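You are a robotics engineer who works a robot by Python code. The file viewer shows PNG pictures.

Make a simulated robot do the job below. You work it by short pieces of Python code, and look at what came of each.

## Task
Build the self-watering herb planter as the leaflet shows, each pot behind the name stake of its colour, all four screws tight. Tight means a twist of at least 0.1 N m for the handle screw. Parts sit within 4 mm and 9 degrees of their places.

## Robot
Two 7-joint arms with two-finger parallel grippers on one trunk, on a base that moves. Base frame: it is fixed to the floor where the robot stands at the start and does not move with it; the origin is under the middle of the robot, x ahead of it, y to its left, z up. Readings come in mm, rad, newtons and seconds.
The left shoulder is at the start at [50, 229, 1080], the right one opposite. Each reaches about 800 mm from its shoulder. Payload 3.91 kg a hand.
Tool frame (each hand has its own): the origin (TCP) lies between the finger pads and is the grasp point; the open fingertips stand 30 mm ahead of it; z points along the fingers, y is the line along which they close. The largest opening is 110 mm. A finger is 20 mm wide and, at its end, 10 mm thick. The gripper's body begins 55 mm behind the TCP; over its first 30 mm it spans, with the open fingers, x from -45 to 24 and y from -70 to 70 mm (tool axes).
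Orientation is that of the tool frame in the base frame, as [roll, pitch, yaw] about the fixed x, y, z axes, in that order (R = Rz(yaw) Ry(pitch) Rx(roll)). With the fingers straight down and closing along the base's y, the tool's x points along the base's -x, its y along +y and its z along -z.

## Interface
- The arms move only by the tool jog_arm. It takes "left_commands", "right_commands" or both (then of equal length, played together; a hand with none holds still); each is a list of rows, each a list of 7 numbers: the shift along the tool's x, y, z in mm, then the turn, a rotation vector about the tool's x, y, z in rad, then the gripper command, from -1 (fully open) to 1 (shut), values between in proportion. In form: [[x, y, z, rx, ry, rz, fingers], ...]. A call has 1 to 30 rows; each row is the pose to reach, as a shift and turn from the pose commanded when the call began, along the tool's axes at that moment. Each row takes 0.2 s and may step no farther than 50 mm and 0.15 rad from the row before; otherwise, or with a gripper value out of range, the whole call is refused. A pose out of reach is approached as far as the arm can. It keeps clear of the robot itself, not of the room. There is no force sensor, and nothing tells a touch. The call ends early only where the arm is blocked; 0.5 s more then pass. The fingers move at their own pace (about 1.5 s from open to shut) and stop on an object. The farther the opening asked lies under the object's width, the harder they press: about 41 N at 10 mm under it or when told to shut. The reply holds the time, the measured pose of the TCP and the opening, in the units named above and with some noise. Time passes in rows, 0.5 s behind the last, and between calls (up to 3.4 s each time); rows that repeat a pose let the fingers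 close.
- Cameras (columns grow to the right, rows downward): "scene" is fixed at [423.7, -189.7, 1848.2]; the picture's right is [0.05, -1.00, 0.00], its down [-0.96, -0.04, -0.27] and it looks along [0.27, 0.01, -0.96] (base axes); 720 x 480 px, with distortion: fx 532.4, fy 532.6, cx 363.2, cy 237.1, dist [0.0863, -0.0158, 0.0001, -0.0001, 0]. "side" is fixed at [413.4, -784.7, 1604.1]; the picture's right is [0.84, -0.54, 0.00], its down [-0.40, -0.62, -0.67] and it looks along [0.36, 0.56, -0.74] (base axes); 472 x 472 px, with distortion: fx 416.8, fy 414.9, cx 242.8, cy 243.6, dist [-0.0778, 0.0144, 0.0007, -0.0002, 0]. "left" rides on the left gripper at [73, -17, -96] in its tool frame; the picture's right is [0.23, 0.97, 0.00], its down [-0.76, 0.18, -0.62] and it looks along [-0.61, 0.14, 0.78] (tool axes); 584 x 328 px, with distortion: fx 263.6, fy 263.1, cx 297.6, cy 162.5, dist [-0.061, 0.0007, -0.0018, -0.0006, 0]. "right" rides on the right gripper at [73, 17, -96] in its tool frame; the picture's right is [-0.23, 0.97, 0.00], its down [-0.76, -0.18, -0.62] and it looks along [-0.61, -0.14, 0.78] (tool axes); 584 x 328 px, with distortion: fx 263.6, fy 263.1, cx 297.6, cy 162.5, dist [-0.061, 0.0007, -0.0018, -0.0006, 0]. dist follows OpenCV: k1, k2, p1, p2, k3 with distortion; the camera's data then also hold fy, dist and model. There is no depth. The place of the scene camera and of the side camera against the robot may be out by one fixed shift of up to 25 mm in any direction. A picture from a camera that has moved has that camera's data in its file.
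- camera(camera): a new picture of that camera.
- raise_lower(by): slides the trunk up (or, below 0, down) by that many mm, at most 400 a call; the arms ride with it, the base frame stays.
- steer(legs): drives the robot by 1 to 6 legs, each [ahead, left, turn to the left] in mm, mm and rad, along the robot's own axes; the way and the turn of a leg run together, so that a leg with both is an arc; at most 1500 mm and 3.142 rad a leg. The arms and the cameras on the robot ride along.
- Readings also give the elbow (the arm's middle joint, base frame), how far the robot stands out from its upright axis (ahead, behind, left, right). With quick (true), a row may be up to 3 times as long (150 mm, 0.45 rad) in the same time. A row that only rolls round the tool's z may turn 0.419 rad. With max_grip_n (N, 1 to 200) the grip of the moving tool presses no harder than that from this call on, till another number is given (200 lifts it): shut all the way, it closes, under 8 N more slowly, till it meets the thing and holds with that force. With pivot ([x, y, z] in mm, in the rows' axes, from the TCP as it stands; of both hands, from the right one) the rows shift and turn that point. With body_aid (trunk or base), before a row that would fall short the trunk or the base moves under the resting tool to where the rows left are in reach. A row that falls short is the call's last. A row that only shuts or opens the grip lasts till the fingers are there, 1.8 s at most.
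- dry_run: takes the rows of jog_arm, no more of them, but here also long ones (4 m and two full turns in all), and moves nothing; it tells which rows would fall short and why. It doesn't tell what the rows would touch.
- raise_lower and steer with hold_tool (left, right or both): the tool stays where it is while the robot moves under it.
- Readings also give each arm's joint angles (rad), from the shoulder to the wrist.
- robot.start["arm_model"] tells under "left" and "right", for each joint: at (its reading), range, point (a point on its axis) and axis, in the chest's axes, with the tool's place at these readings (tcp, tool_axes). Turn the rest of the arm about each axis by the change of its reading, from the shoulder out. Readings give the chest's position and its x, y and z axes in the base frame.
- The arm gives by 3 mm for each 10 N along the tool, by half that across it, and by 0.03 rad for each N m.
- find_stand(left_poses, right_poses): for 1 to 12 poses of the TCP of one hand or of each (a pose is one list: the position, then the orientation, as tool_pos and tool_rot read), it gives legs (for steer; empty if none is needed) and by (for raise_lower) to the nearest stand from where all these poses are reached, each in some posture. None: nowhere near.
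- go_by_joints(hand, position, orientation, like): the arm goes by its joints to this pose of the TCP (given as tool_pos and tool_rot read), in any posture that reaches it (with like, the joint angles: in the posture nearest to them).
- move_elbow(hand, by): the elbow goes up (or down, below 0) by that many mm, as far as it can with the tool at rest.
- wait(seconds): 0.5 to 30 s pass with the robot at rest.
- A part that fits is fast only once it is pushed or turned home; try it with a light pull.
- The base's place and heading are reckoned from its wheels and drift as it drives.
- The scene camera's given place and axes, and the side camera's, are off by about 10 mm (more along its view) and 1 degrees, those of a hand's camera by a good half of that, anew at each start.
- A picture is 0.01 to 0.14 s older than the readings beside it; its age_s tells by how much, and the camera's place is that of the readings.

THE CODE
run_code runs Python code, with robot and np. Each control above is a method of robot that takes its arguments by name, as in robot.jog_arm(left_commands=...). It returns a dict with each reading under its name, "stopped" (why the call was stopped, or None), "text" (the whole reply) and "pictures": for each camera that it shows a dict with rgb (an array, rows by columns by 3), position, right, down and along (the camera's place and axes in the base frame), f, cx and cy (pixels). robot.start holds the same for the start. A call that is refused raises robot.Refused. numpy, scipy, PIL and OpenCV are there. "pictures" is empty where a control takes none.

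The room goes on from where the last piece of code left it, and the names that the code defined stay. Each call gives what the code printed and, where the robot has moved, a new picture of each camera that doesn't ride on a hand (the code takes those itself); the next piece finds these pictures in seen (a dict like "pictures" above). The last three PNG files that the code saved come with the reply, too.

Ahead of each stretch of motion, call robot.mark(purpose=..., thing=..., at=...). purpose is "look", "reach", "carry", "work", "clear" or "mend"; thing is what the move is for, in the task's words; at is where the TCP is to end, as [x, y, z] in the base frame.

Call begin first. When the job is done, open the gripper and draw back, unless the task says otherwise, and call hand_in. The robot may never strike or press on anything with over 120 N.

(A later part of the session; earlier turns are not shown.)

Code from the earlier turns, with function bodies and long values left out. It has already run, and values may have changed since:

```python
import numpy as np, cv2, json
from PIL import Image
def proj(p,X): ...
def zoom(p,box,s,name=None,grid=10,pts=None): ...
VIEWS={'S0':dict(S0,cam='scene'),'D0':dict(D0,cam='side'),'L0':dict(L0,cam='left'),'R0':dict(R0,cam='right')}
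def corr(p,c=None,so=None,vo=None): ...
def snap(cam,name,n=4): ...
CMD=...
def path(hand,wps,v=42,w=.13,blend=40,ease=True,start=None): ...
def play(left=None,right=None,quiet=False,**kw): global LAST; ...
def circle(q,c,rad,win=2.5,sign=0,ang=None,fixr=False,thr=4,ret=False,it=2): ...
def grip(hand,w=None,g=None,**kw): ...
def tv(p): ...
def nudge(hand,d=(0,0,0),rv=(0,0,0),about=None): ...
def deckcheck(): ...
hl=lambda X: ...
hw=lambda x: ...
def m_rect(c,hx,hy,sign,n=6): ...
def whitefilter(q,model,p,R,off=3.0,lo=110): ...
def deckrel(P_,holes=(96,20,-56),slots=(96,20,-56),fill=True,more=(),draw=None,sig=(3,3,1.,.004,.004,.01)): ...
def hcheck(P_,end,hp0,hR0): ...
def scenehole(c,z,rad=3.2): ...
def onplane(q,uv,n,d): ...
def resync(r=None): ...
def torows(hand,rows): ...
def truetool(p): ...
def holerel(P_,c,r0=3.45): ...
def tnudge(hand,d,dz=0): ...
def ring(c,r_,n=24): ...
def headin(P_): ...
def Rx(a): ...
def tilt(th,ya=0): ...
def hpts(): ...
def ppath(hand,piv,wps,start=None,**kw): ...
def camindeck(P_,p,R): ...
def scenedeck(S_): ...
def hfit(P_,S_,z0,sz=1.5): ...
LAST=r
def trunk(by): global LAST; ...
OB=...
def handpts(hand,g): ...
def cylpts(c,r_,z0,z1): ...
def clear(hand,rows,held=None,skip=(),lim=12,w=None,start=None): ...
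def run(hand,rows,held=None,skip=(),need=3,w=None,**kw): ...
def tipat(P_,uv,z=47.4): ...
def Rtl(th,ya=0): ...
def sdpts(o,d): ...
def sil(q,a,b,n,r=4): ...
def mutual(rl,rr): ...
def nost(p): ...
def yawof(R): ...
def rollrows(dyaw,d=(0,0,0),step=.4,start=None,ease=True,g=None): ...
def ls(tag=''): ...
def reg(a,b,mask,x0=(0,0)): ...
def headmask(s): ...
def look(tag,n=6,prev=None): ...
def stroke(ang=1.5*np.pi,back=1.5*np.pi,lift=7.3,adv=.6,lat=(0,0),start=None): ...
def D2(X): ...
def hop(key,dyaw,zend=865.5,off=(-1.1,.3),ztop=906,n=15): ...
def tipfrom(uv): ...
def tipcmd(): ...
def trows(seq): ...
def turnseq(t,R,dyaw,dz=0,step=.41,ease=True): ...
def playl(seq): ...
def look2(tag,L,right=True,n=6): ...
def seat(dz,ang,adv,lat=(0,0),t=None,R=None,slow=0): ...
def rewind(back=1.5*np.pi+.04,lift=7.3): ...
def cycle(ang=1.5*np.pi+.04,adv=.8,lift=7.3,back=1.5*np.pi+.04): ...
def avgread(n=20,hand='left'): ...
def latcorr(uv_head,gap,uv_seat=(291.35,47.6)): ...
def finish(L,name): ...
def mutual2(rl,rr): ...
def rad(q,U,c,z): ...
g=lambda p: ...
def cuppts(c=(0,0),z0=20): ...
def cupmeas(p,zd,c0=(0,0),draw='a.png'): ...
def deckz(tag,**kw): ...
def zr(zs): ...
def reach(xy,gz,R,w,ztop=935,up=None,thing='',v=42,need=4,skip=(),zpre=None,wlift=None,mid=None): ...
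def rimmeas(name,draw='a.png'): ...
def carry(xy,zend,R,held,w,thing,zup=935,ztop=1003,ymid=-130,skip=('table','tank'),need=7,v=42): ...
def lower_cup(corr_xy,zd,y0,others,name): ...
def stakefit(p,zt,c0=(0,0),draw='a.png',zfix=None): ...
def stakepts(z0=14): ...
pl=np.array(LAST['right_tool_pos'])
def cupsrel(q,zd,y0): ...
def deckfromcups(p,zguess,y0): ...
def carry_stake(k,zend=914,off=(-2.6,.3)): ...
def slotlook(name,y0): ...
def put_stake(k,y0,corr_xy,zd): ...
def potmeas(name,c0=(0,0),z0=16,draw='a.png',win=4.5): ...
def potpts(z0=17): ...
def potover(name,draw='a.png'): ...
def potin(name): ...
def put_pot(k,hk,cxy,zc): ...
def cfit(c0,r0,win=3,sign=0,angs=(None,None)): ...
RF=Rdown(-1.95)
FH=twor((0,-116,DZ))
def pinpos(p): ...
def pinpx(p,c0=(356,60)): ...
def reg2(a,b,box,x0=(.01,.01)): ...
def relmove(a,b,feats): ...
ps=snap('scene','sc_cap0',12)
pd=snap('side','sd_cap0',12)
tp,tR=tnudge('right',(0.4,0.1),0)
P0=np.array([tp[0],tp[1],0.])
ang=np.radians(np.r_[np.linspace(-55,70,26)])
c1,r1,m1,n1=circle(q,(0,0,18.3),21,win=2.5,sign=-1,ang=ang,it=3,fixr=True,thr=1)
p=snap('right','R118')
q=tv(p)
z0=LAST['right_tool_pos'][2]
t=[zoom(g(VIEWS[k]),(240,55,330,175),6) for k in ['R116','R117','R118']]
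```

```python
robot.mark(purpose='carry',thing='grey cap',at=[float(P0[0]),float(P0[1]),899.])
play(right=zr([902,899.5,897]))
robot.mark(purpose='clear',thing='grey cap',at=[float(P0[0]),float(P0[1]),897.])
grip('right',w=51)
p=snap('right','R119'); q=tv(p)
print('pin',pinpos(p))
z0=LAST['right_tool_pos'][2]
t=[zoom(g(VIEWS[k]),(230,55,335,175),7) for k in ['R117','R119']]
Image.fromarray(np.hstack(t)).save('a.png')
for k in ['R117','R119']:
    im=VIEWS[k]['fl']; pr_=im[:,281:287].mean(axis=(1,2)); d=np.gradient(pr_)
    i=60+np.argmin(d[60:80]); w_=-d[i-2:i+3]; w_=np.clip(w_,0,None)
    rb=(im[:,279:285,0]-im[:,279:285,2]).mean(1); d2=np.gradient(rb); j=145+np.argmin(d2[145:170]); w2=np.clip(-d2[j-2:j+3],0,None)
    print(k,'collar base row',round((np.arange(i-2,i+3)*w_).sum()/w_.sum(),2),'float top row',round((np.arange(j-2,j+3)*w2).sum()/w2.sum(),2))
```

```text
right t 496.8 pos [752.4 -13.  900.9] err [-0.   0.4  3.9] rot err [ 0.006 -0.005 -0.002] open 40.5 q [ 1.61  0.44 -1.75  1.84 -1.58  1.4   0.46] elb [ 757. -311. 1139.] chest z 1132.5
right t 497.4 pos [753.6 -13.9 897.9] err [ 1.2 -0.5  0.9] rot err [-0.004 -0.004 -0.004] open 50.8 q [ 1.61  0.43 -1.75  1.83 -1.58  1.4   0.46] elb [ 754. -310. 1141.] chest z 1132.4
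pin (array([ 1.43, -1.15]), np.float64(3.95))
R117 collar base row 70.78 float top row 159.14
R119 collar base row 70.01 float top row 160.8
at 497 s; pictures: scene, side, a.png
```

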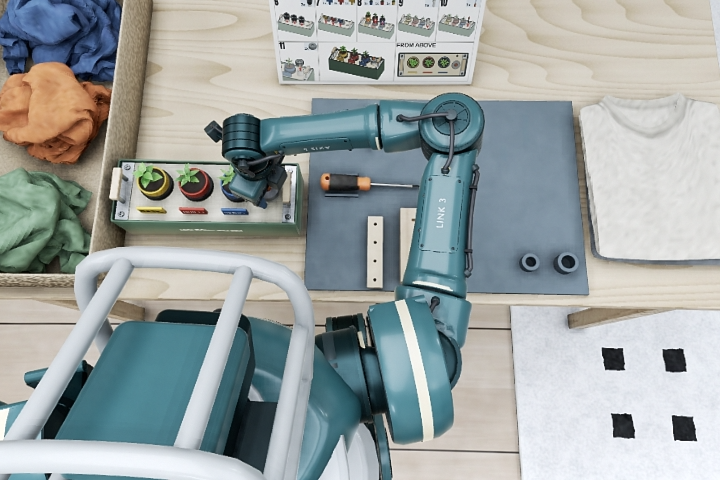

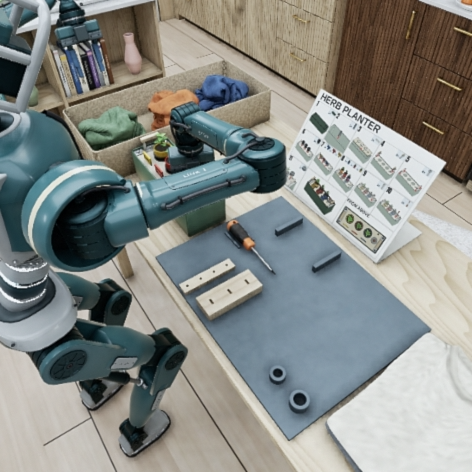

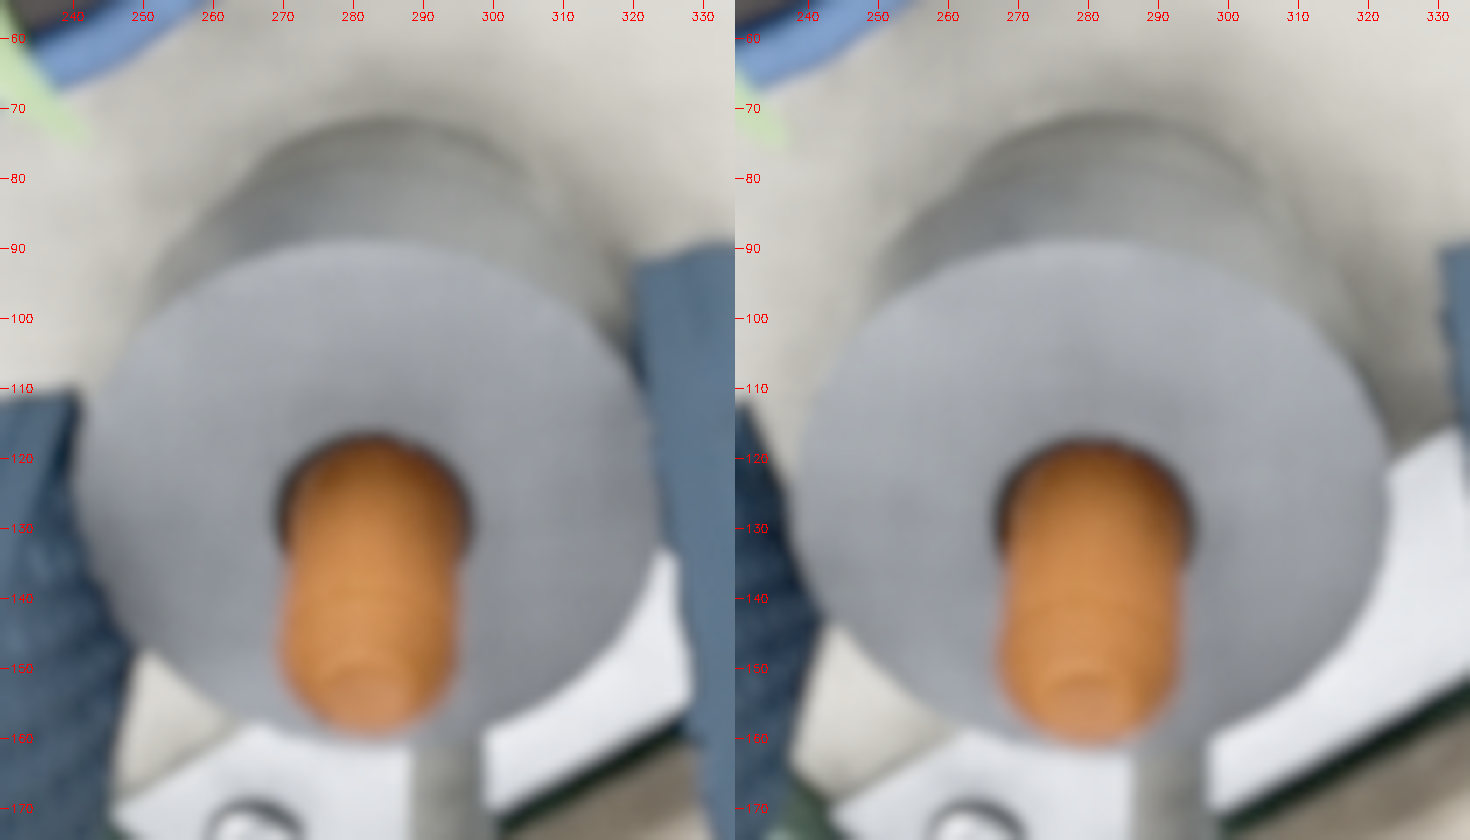

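```python
OB['capH']=('c',FH[:2].copy(),21,882)
p_,R_c,g_=CMD['right']
end=[690.,-300.,1030.]
rows=path('right',[([p_[0],p_[1],990],RF,g_),(end,RF,-1.)],v=[24,40],blend=30)
print(np.round([r[0] for r in rows]))
robot.mark(purpose='clear',thing='herb planter',at=end)
run('right',rows,need=3,skip=('fillH',))
ps=snap('scene','sc_end',12); pd=snap('side','sd_end',12); pl=snap('left','l_end',6)
zoom(ps,(100,145,320,250),7,'a.png'); zoom(pd,(120,110,260,250),7,'b.png')
Image.fromarray(cv2.resize(g(pl) if not isinstance(g(pl),dict) else g(pl)['rgb'],None,fx=2.5,fy=2.5,interpolation=cv2.INTER_CUBIC)).save('c.png')
```

```text
[[ 752.  -13.  910.]
 [ 752.  -13.  933.]
 [ 752.  -13.  957.]
 [ 751.  -19.  981.]
 [ 747.  -37.  993.]
 [ 739.  -73.  998.]
 [ 731. -111. 1004.]
 [ 723. -149. 1009.]
 [ 715. -187. 1014.]
 [ 706. -224. 1019.]
 [ 698. -262. 1025.]
 [ 692. -289. 1028.]
 [ 690. -300. 1030.]]
  clearance right {'barR': (6.1, 1), 'capH': (2.6, 0)} rows 13
Traceback (most recent call last):
  File "code220", line 7, in <module>
    run('right',rows,need=3,skip=('fillH',))
    ~~~^^^^^^^^^^^^^^^^^^^^^^^^^^^^^^^^^^^^^
  File "code81", line 34, in run
    c=clear(hand,rows,held,skip,w=w); assert c>=need,'too close'
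                                             ^^^^^^^
AssertionError: too close
at 497 s; pictures: none, as the robot has not moved
```

```python
robot.mark(purpose='clear',thing='herb planter',at=end)
run('right',rows,need=2,skip=('fillH',))
ps=snap('scene','sc_end',12); pd=snap('side','sd_end',12); pl=snap('left','l_end',6)
zoom(ps,(100,145,320,250),7,'a.png'); zoom(pd,(120,110,260,250),7,'b.png')
Image.fromarray(cv2.resize(g(pl) if not isinstance(g(pl),dict) else g(pl)['rgb'],None,fx=2.5,fy=2.5,interpolation=cv2.INTER_CUBIC)).save('c.png')
```

```text
clearance right {'barR': (6.1, 1), 'capH': (2.6, 0)} rows 13
right t 500.4 pos [ 689.3 -299.5 1031.8] err [-0.7  0.5  1.8] rot err [-0.001 -0.001 -0.002] open 110.3 q [ 1.88  1.5  -1.51  2.4  -1.28  1.8  -0.01] elb [ 563. -563. 1147.] chest z 1135.4
at 500 s; pictures: scene, side, a.png, b.png, c.png
```

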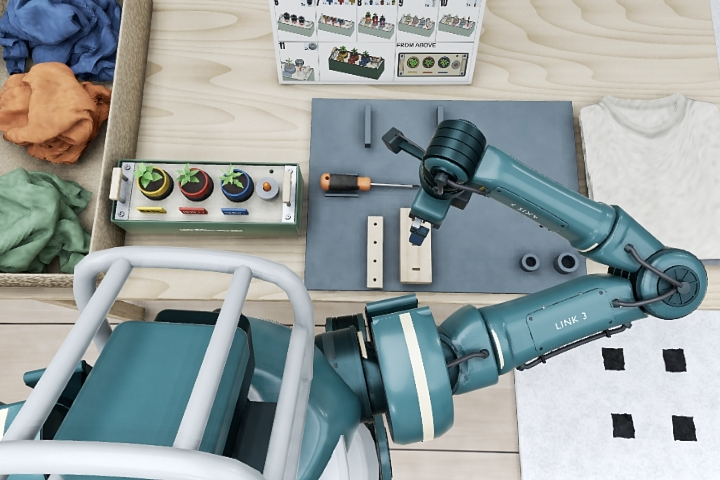

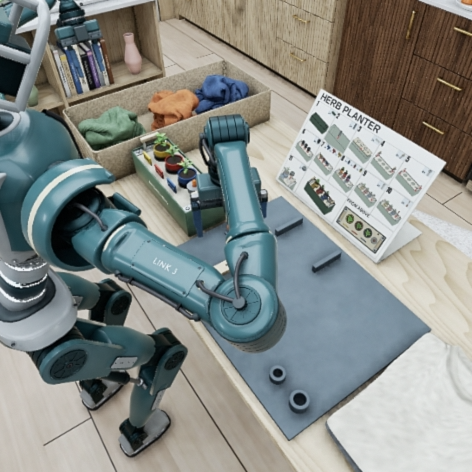

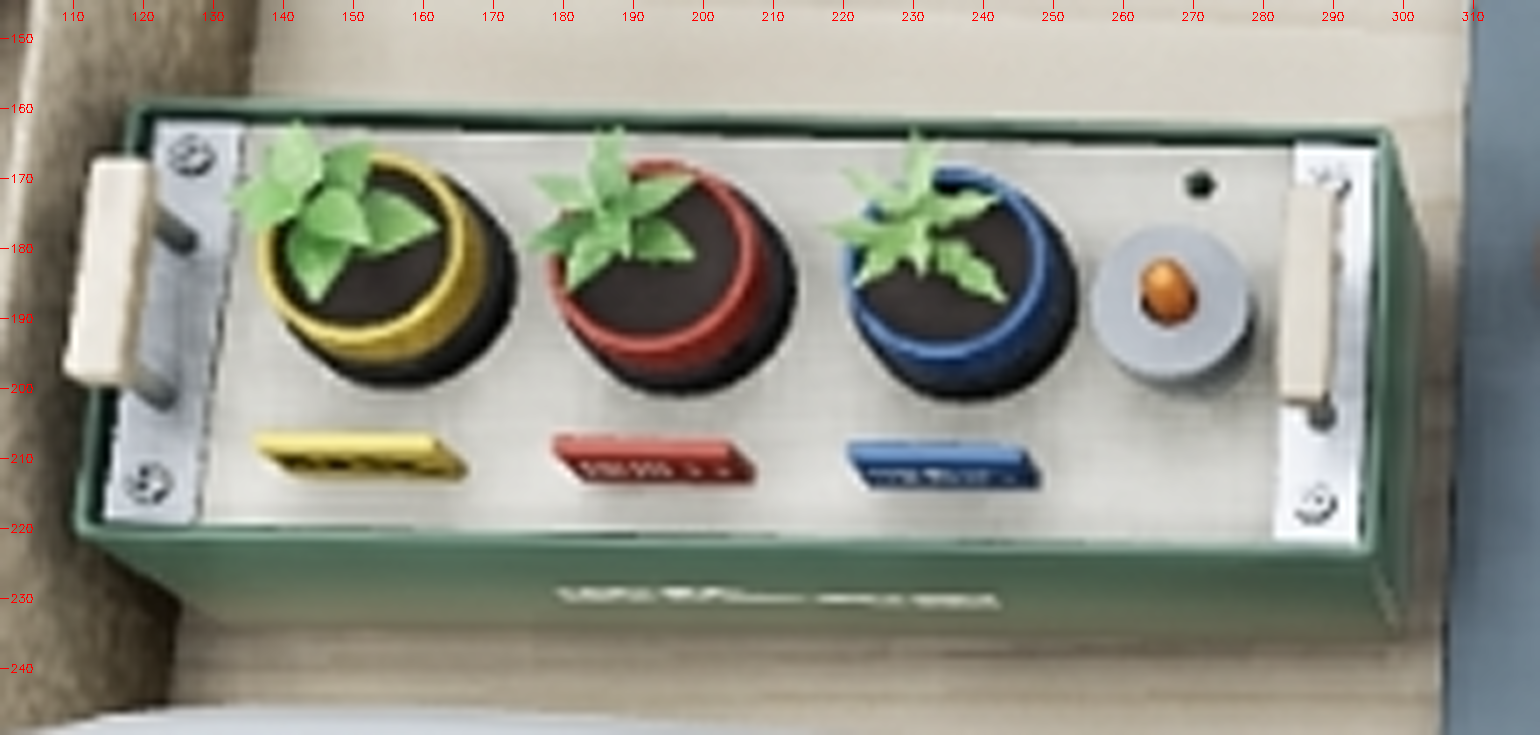

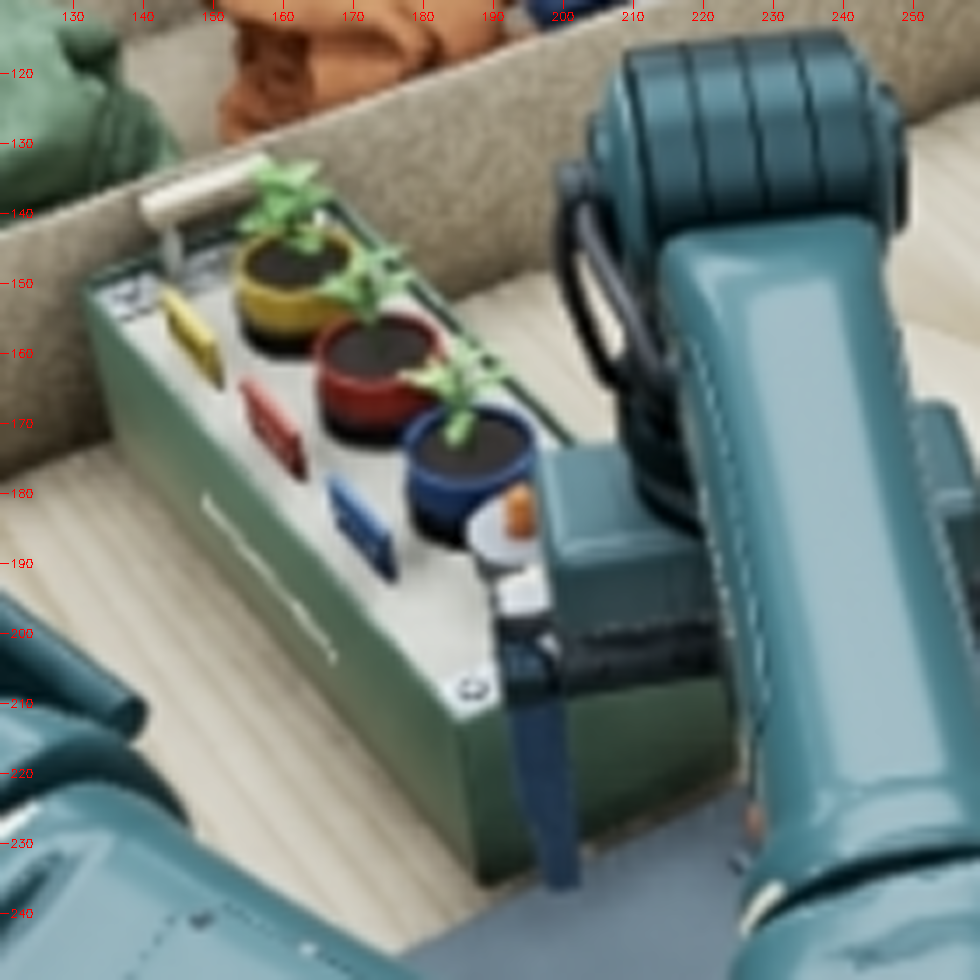

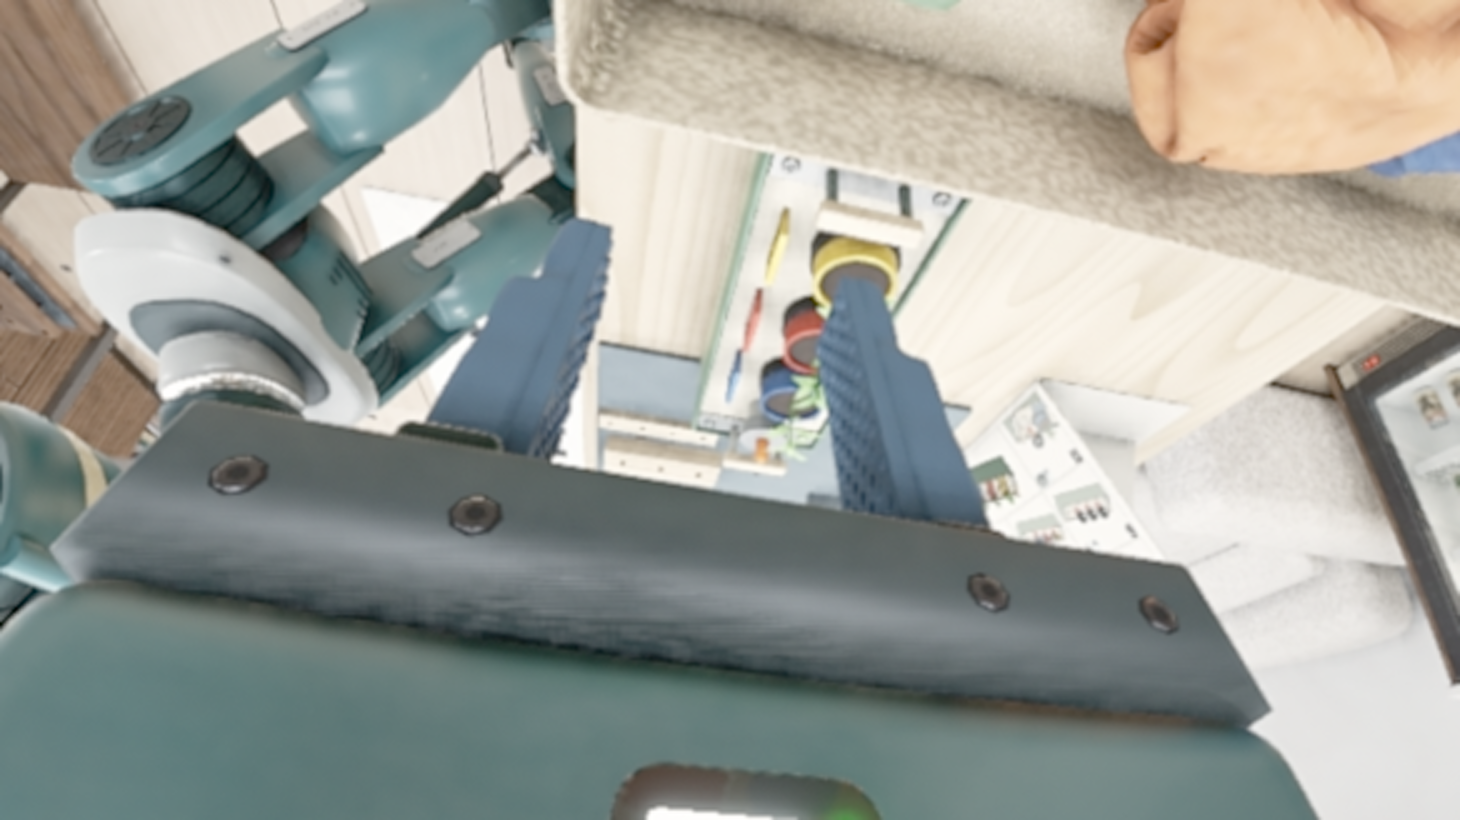

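```python
s0=robot.start['pictures']['scene']['rgb']; s1=ps['rgb']
Image.fromarray(np.vstack([cv2.resize(s0[:330],None,fx=2,fy=2,interpolation=cv2.INTER_CUBIC),cv2.resize(s1[:330],None,fx=2,fy=2,interpolation=cv2.INTER_CUBIC)])).save('a.png')
qs=corr(ps); qd=corr(pd)
for n,cxy,z,r0 in [('potY',OB['potY'][1],879,26.5),('potR',OB['potR'][1],879,26.5),('potB',OB['potB'][1],879,26.5),('cap',FH[:2],881,21)]:
    zoompts=proj(qs,ring((cxy[0],cxy[1],z),r0,28))
    globals()['pp_'+n]=zoompts
pts=np.vstack([pp_potY,pp_potR,pp_potB,pp_cap]+[proj(qs,[np.r_[OB[k][1][:2],872]+s*23*np.array([-np.sin(.0286),np.cos(.0286),0]) for s in(-1,0,1)]) for k in('stY','stR','stB')])
zoom(ps,(105,152,305,232),8,'b.png',pts=pts)
d0=robot.start['pictures']['side']['rgb']
Image.fromarray(np.hstack([cv2.resize(d0,None,fx=1.7,fy=1.7,interpolation=cv2.INTER_CUBIC),cv2.resize(pd['rgb'],None,fx=1.7,fy=1.7,interpolation=cv2.INTER_CUBIC)])).save('c.png')
print(LAST['left_tool_pos'],LAST['right_tool_pos'],{k:v for k,v in LAST.items() if 'open' in k or 'grip' in k})
```

```text
[655.6, 389.8, 1096.6] [689.3, -299.5, 1031.8] {'left_opening': 49.8, 'right_opening': 110.3}
at 500 s; pictures: a.png, b.png, c.png
```

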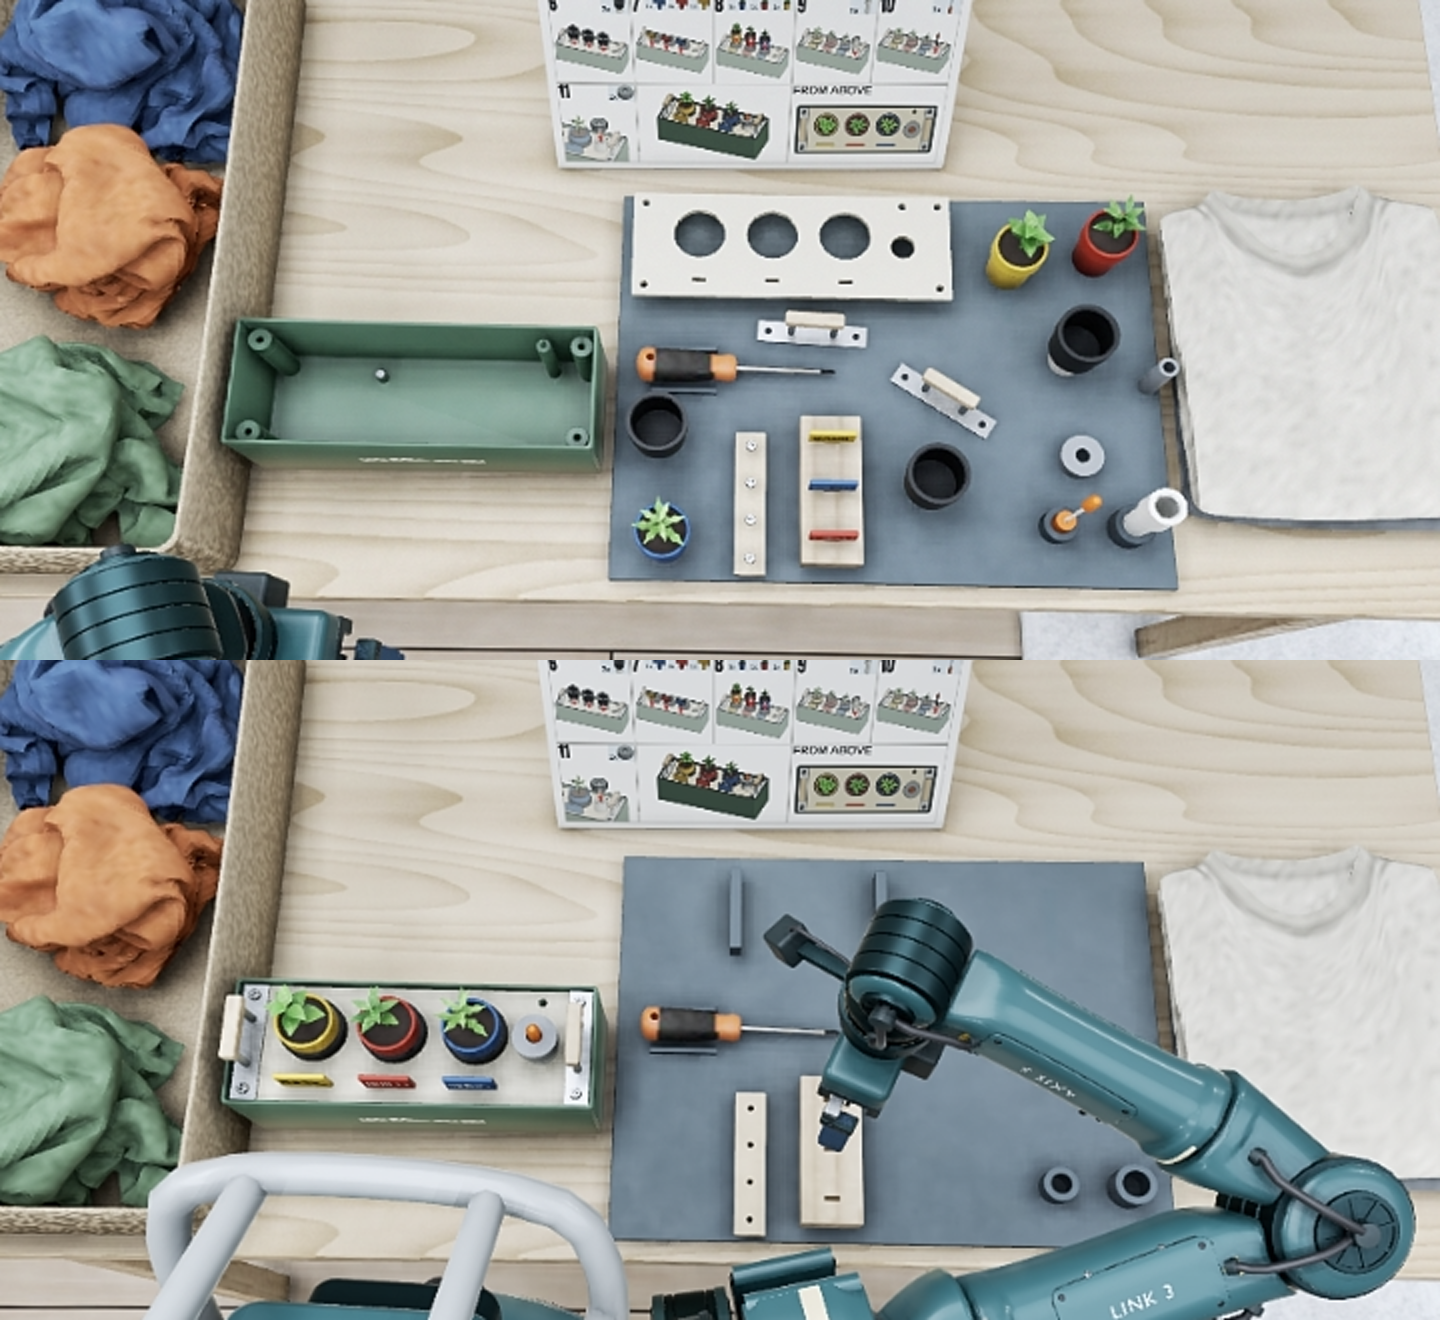

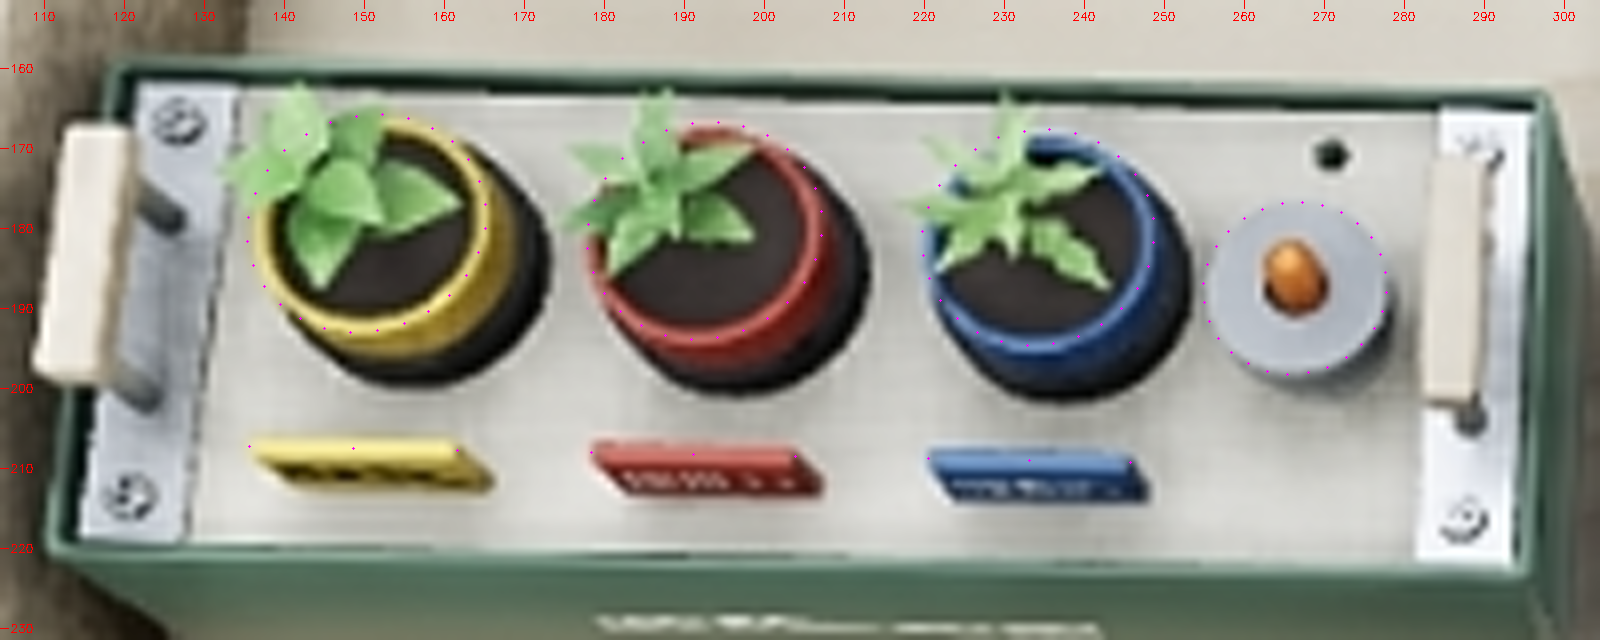

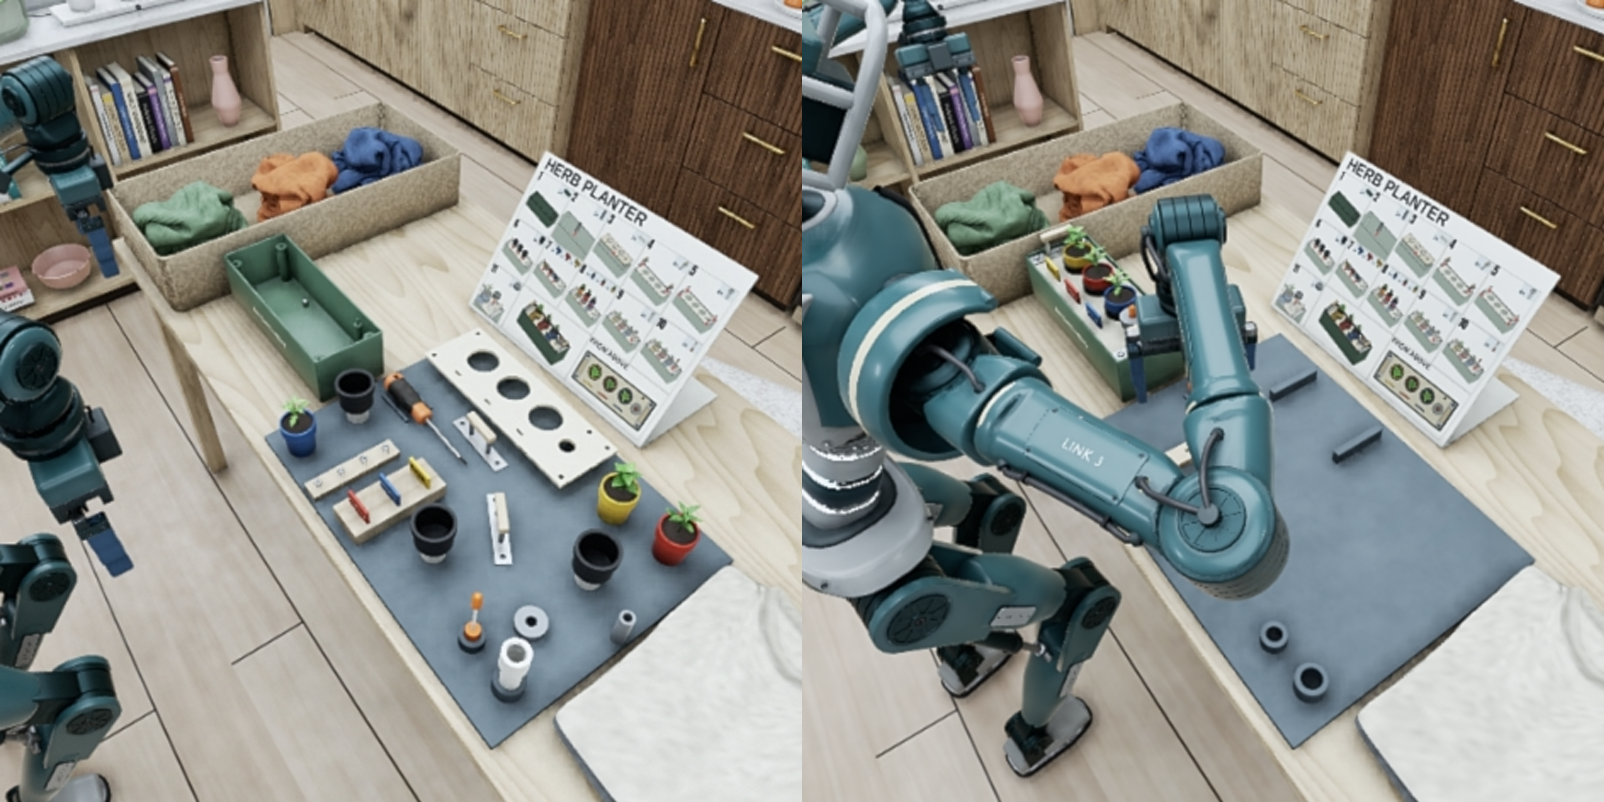

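Request:
hand_in()

```text
Handed in.
```

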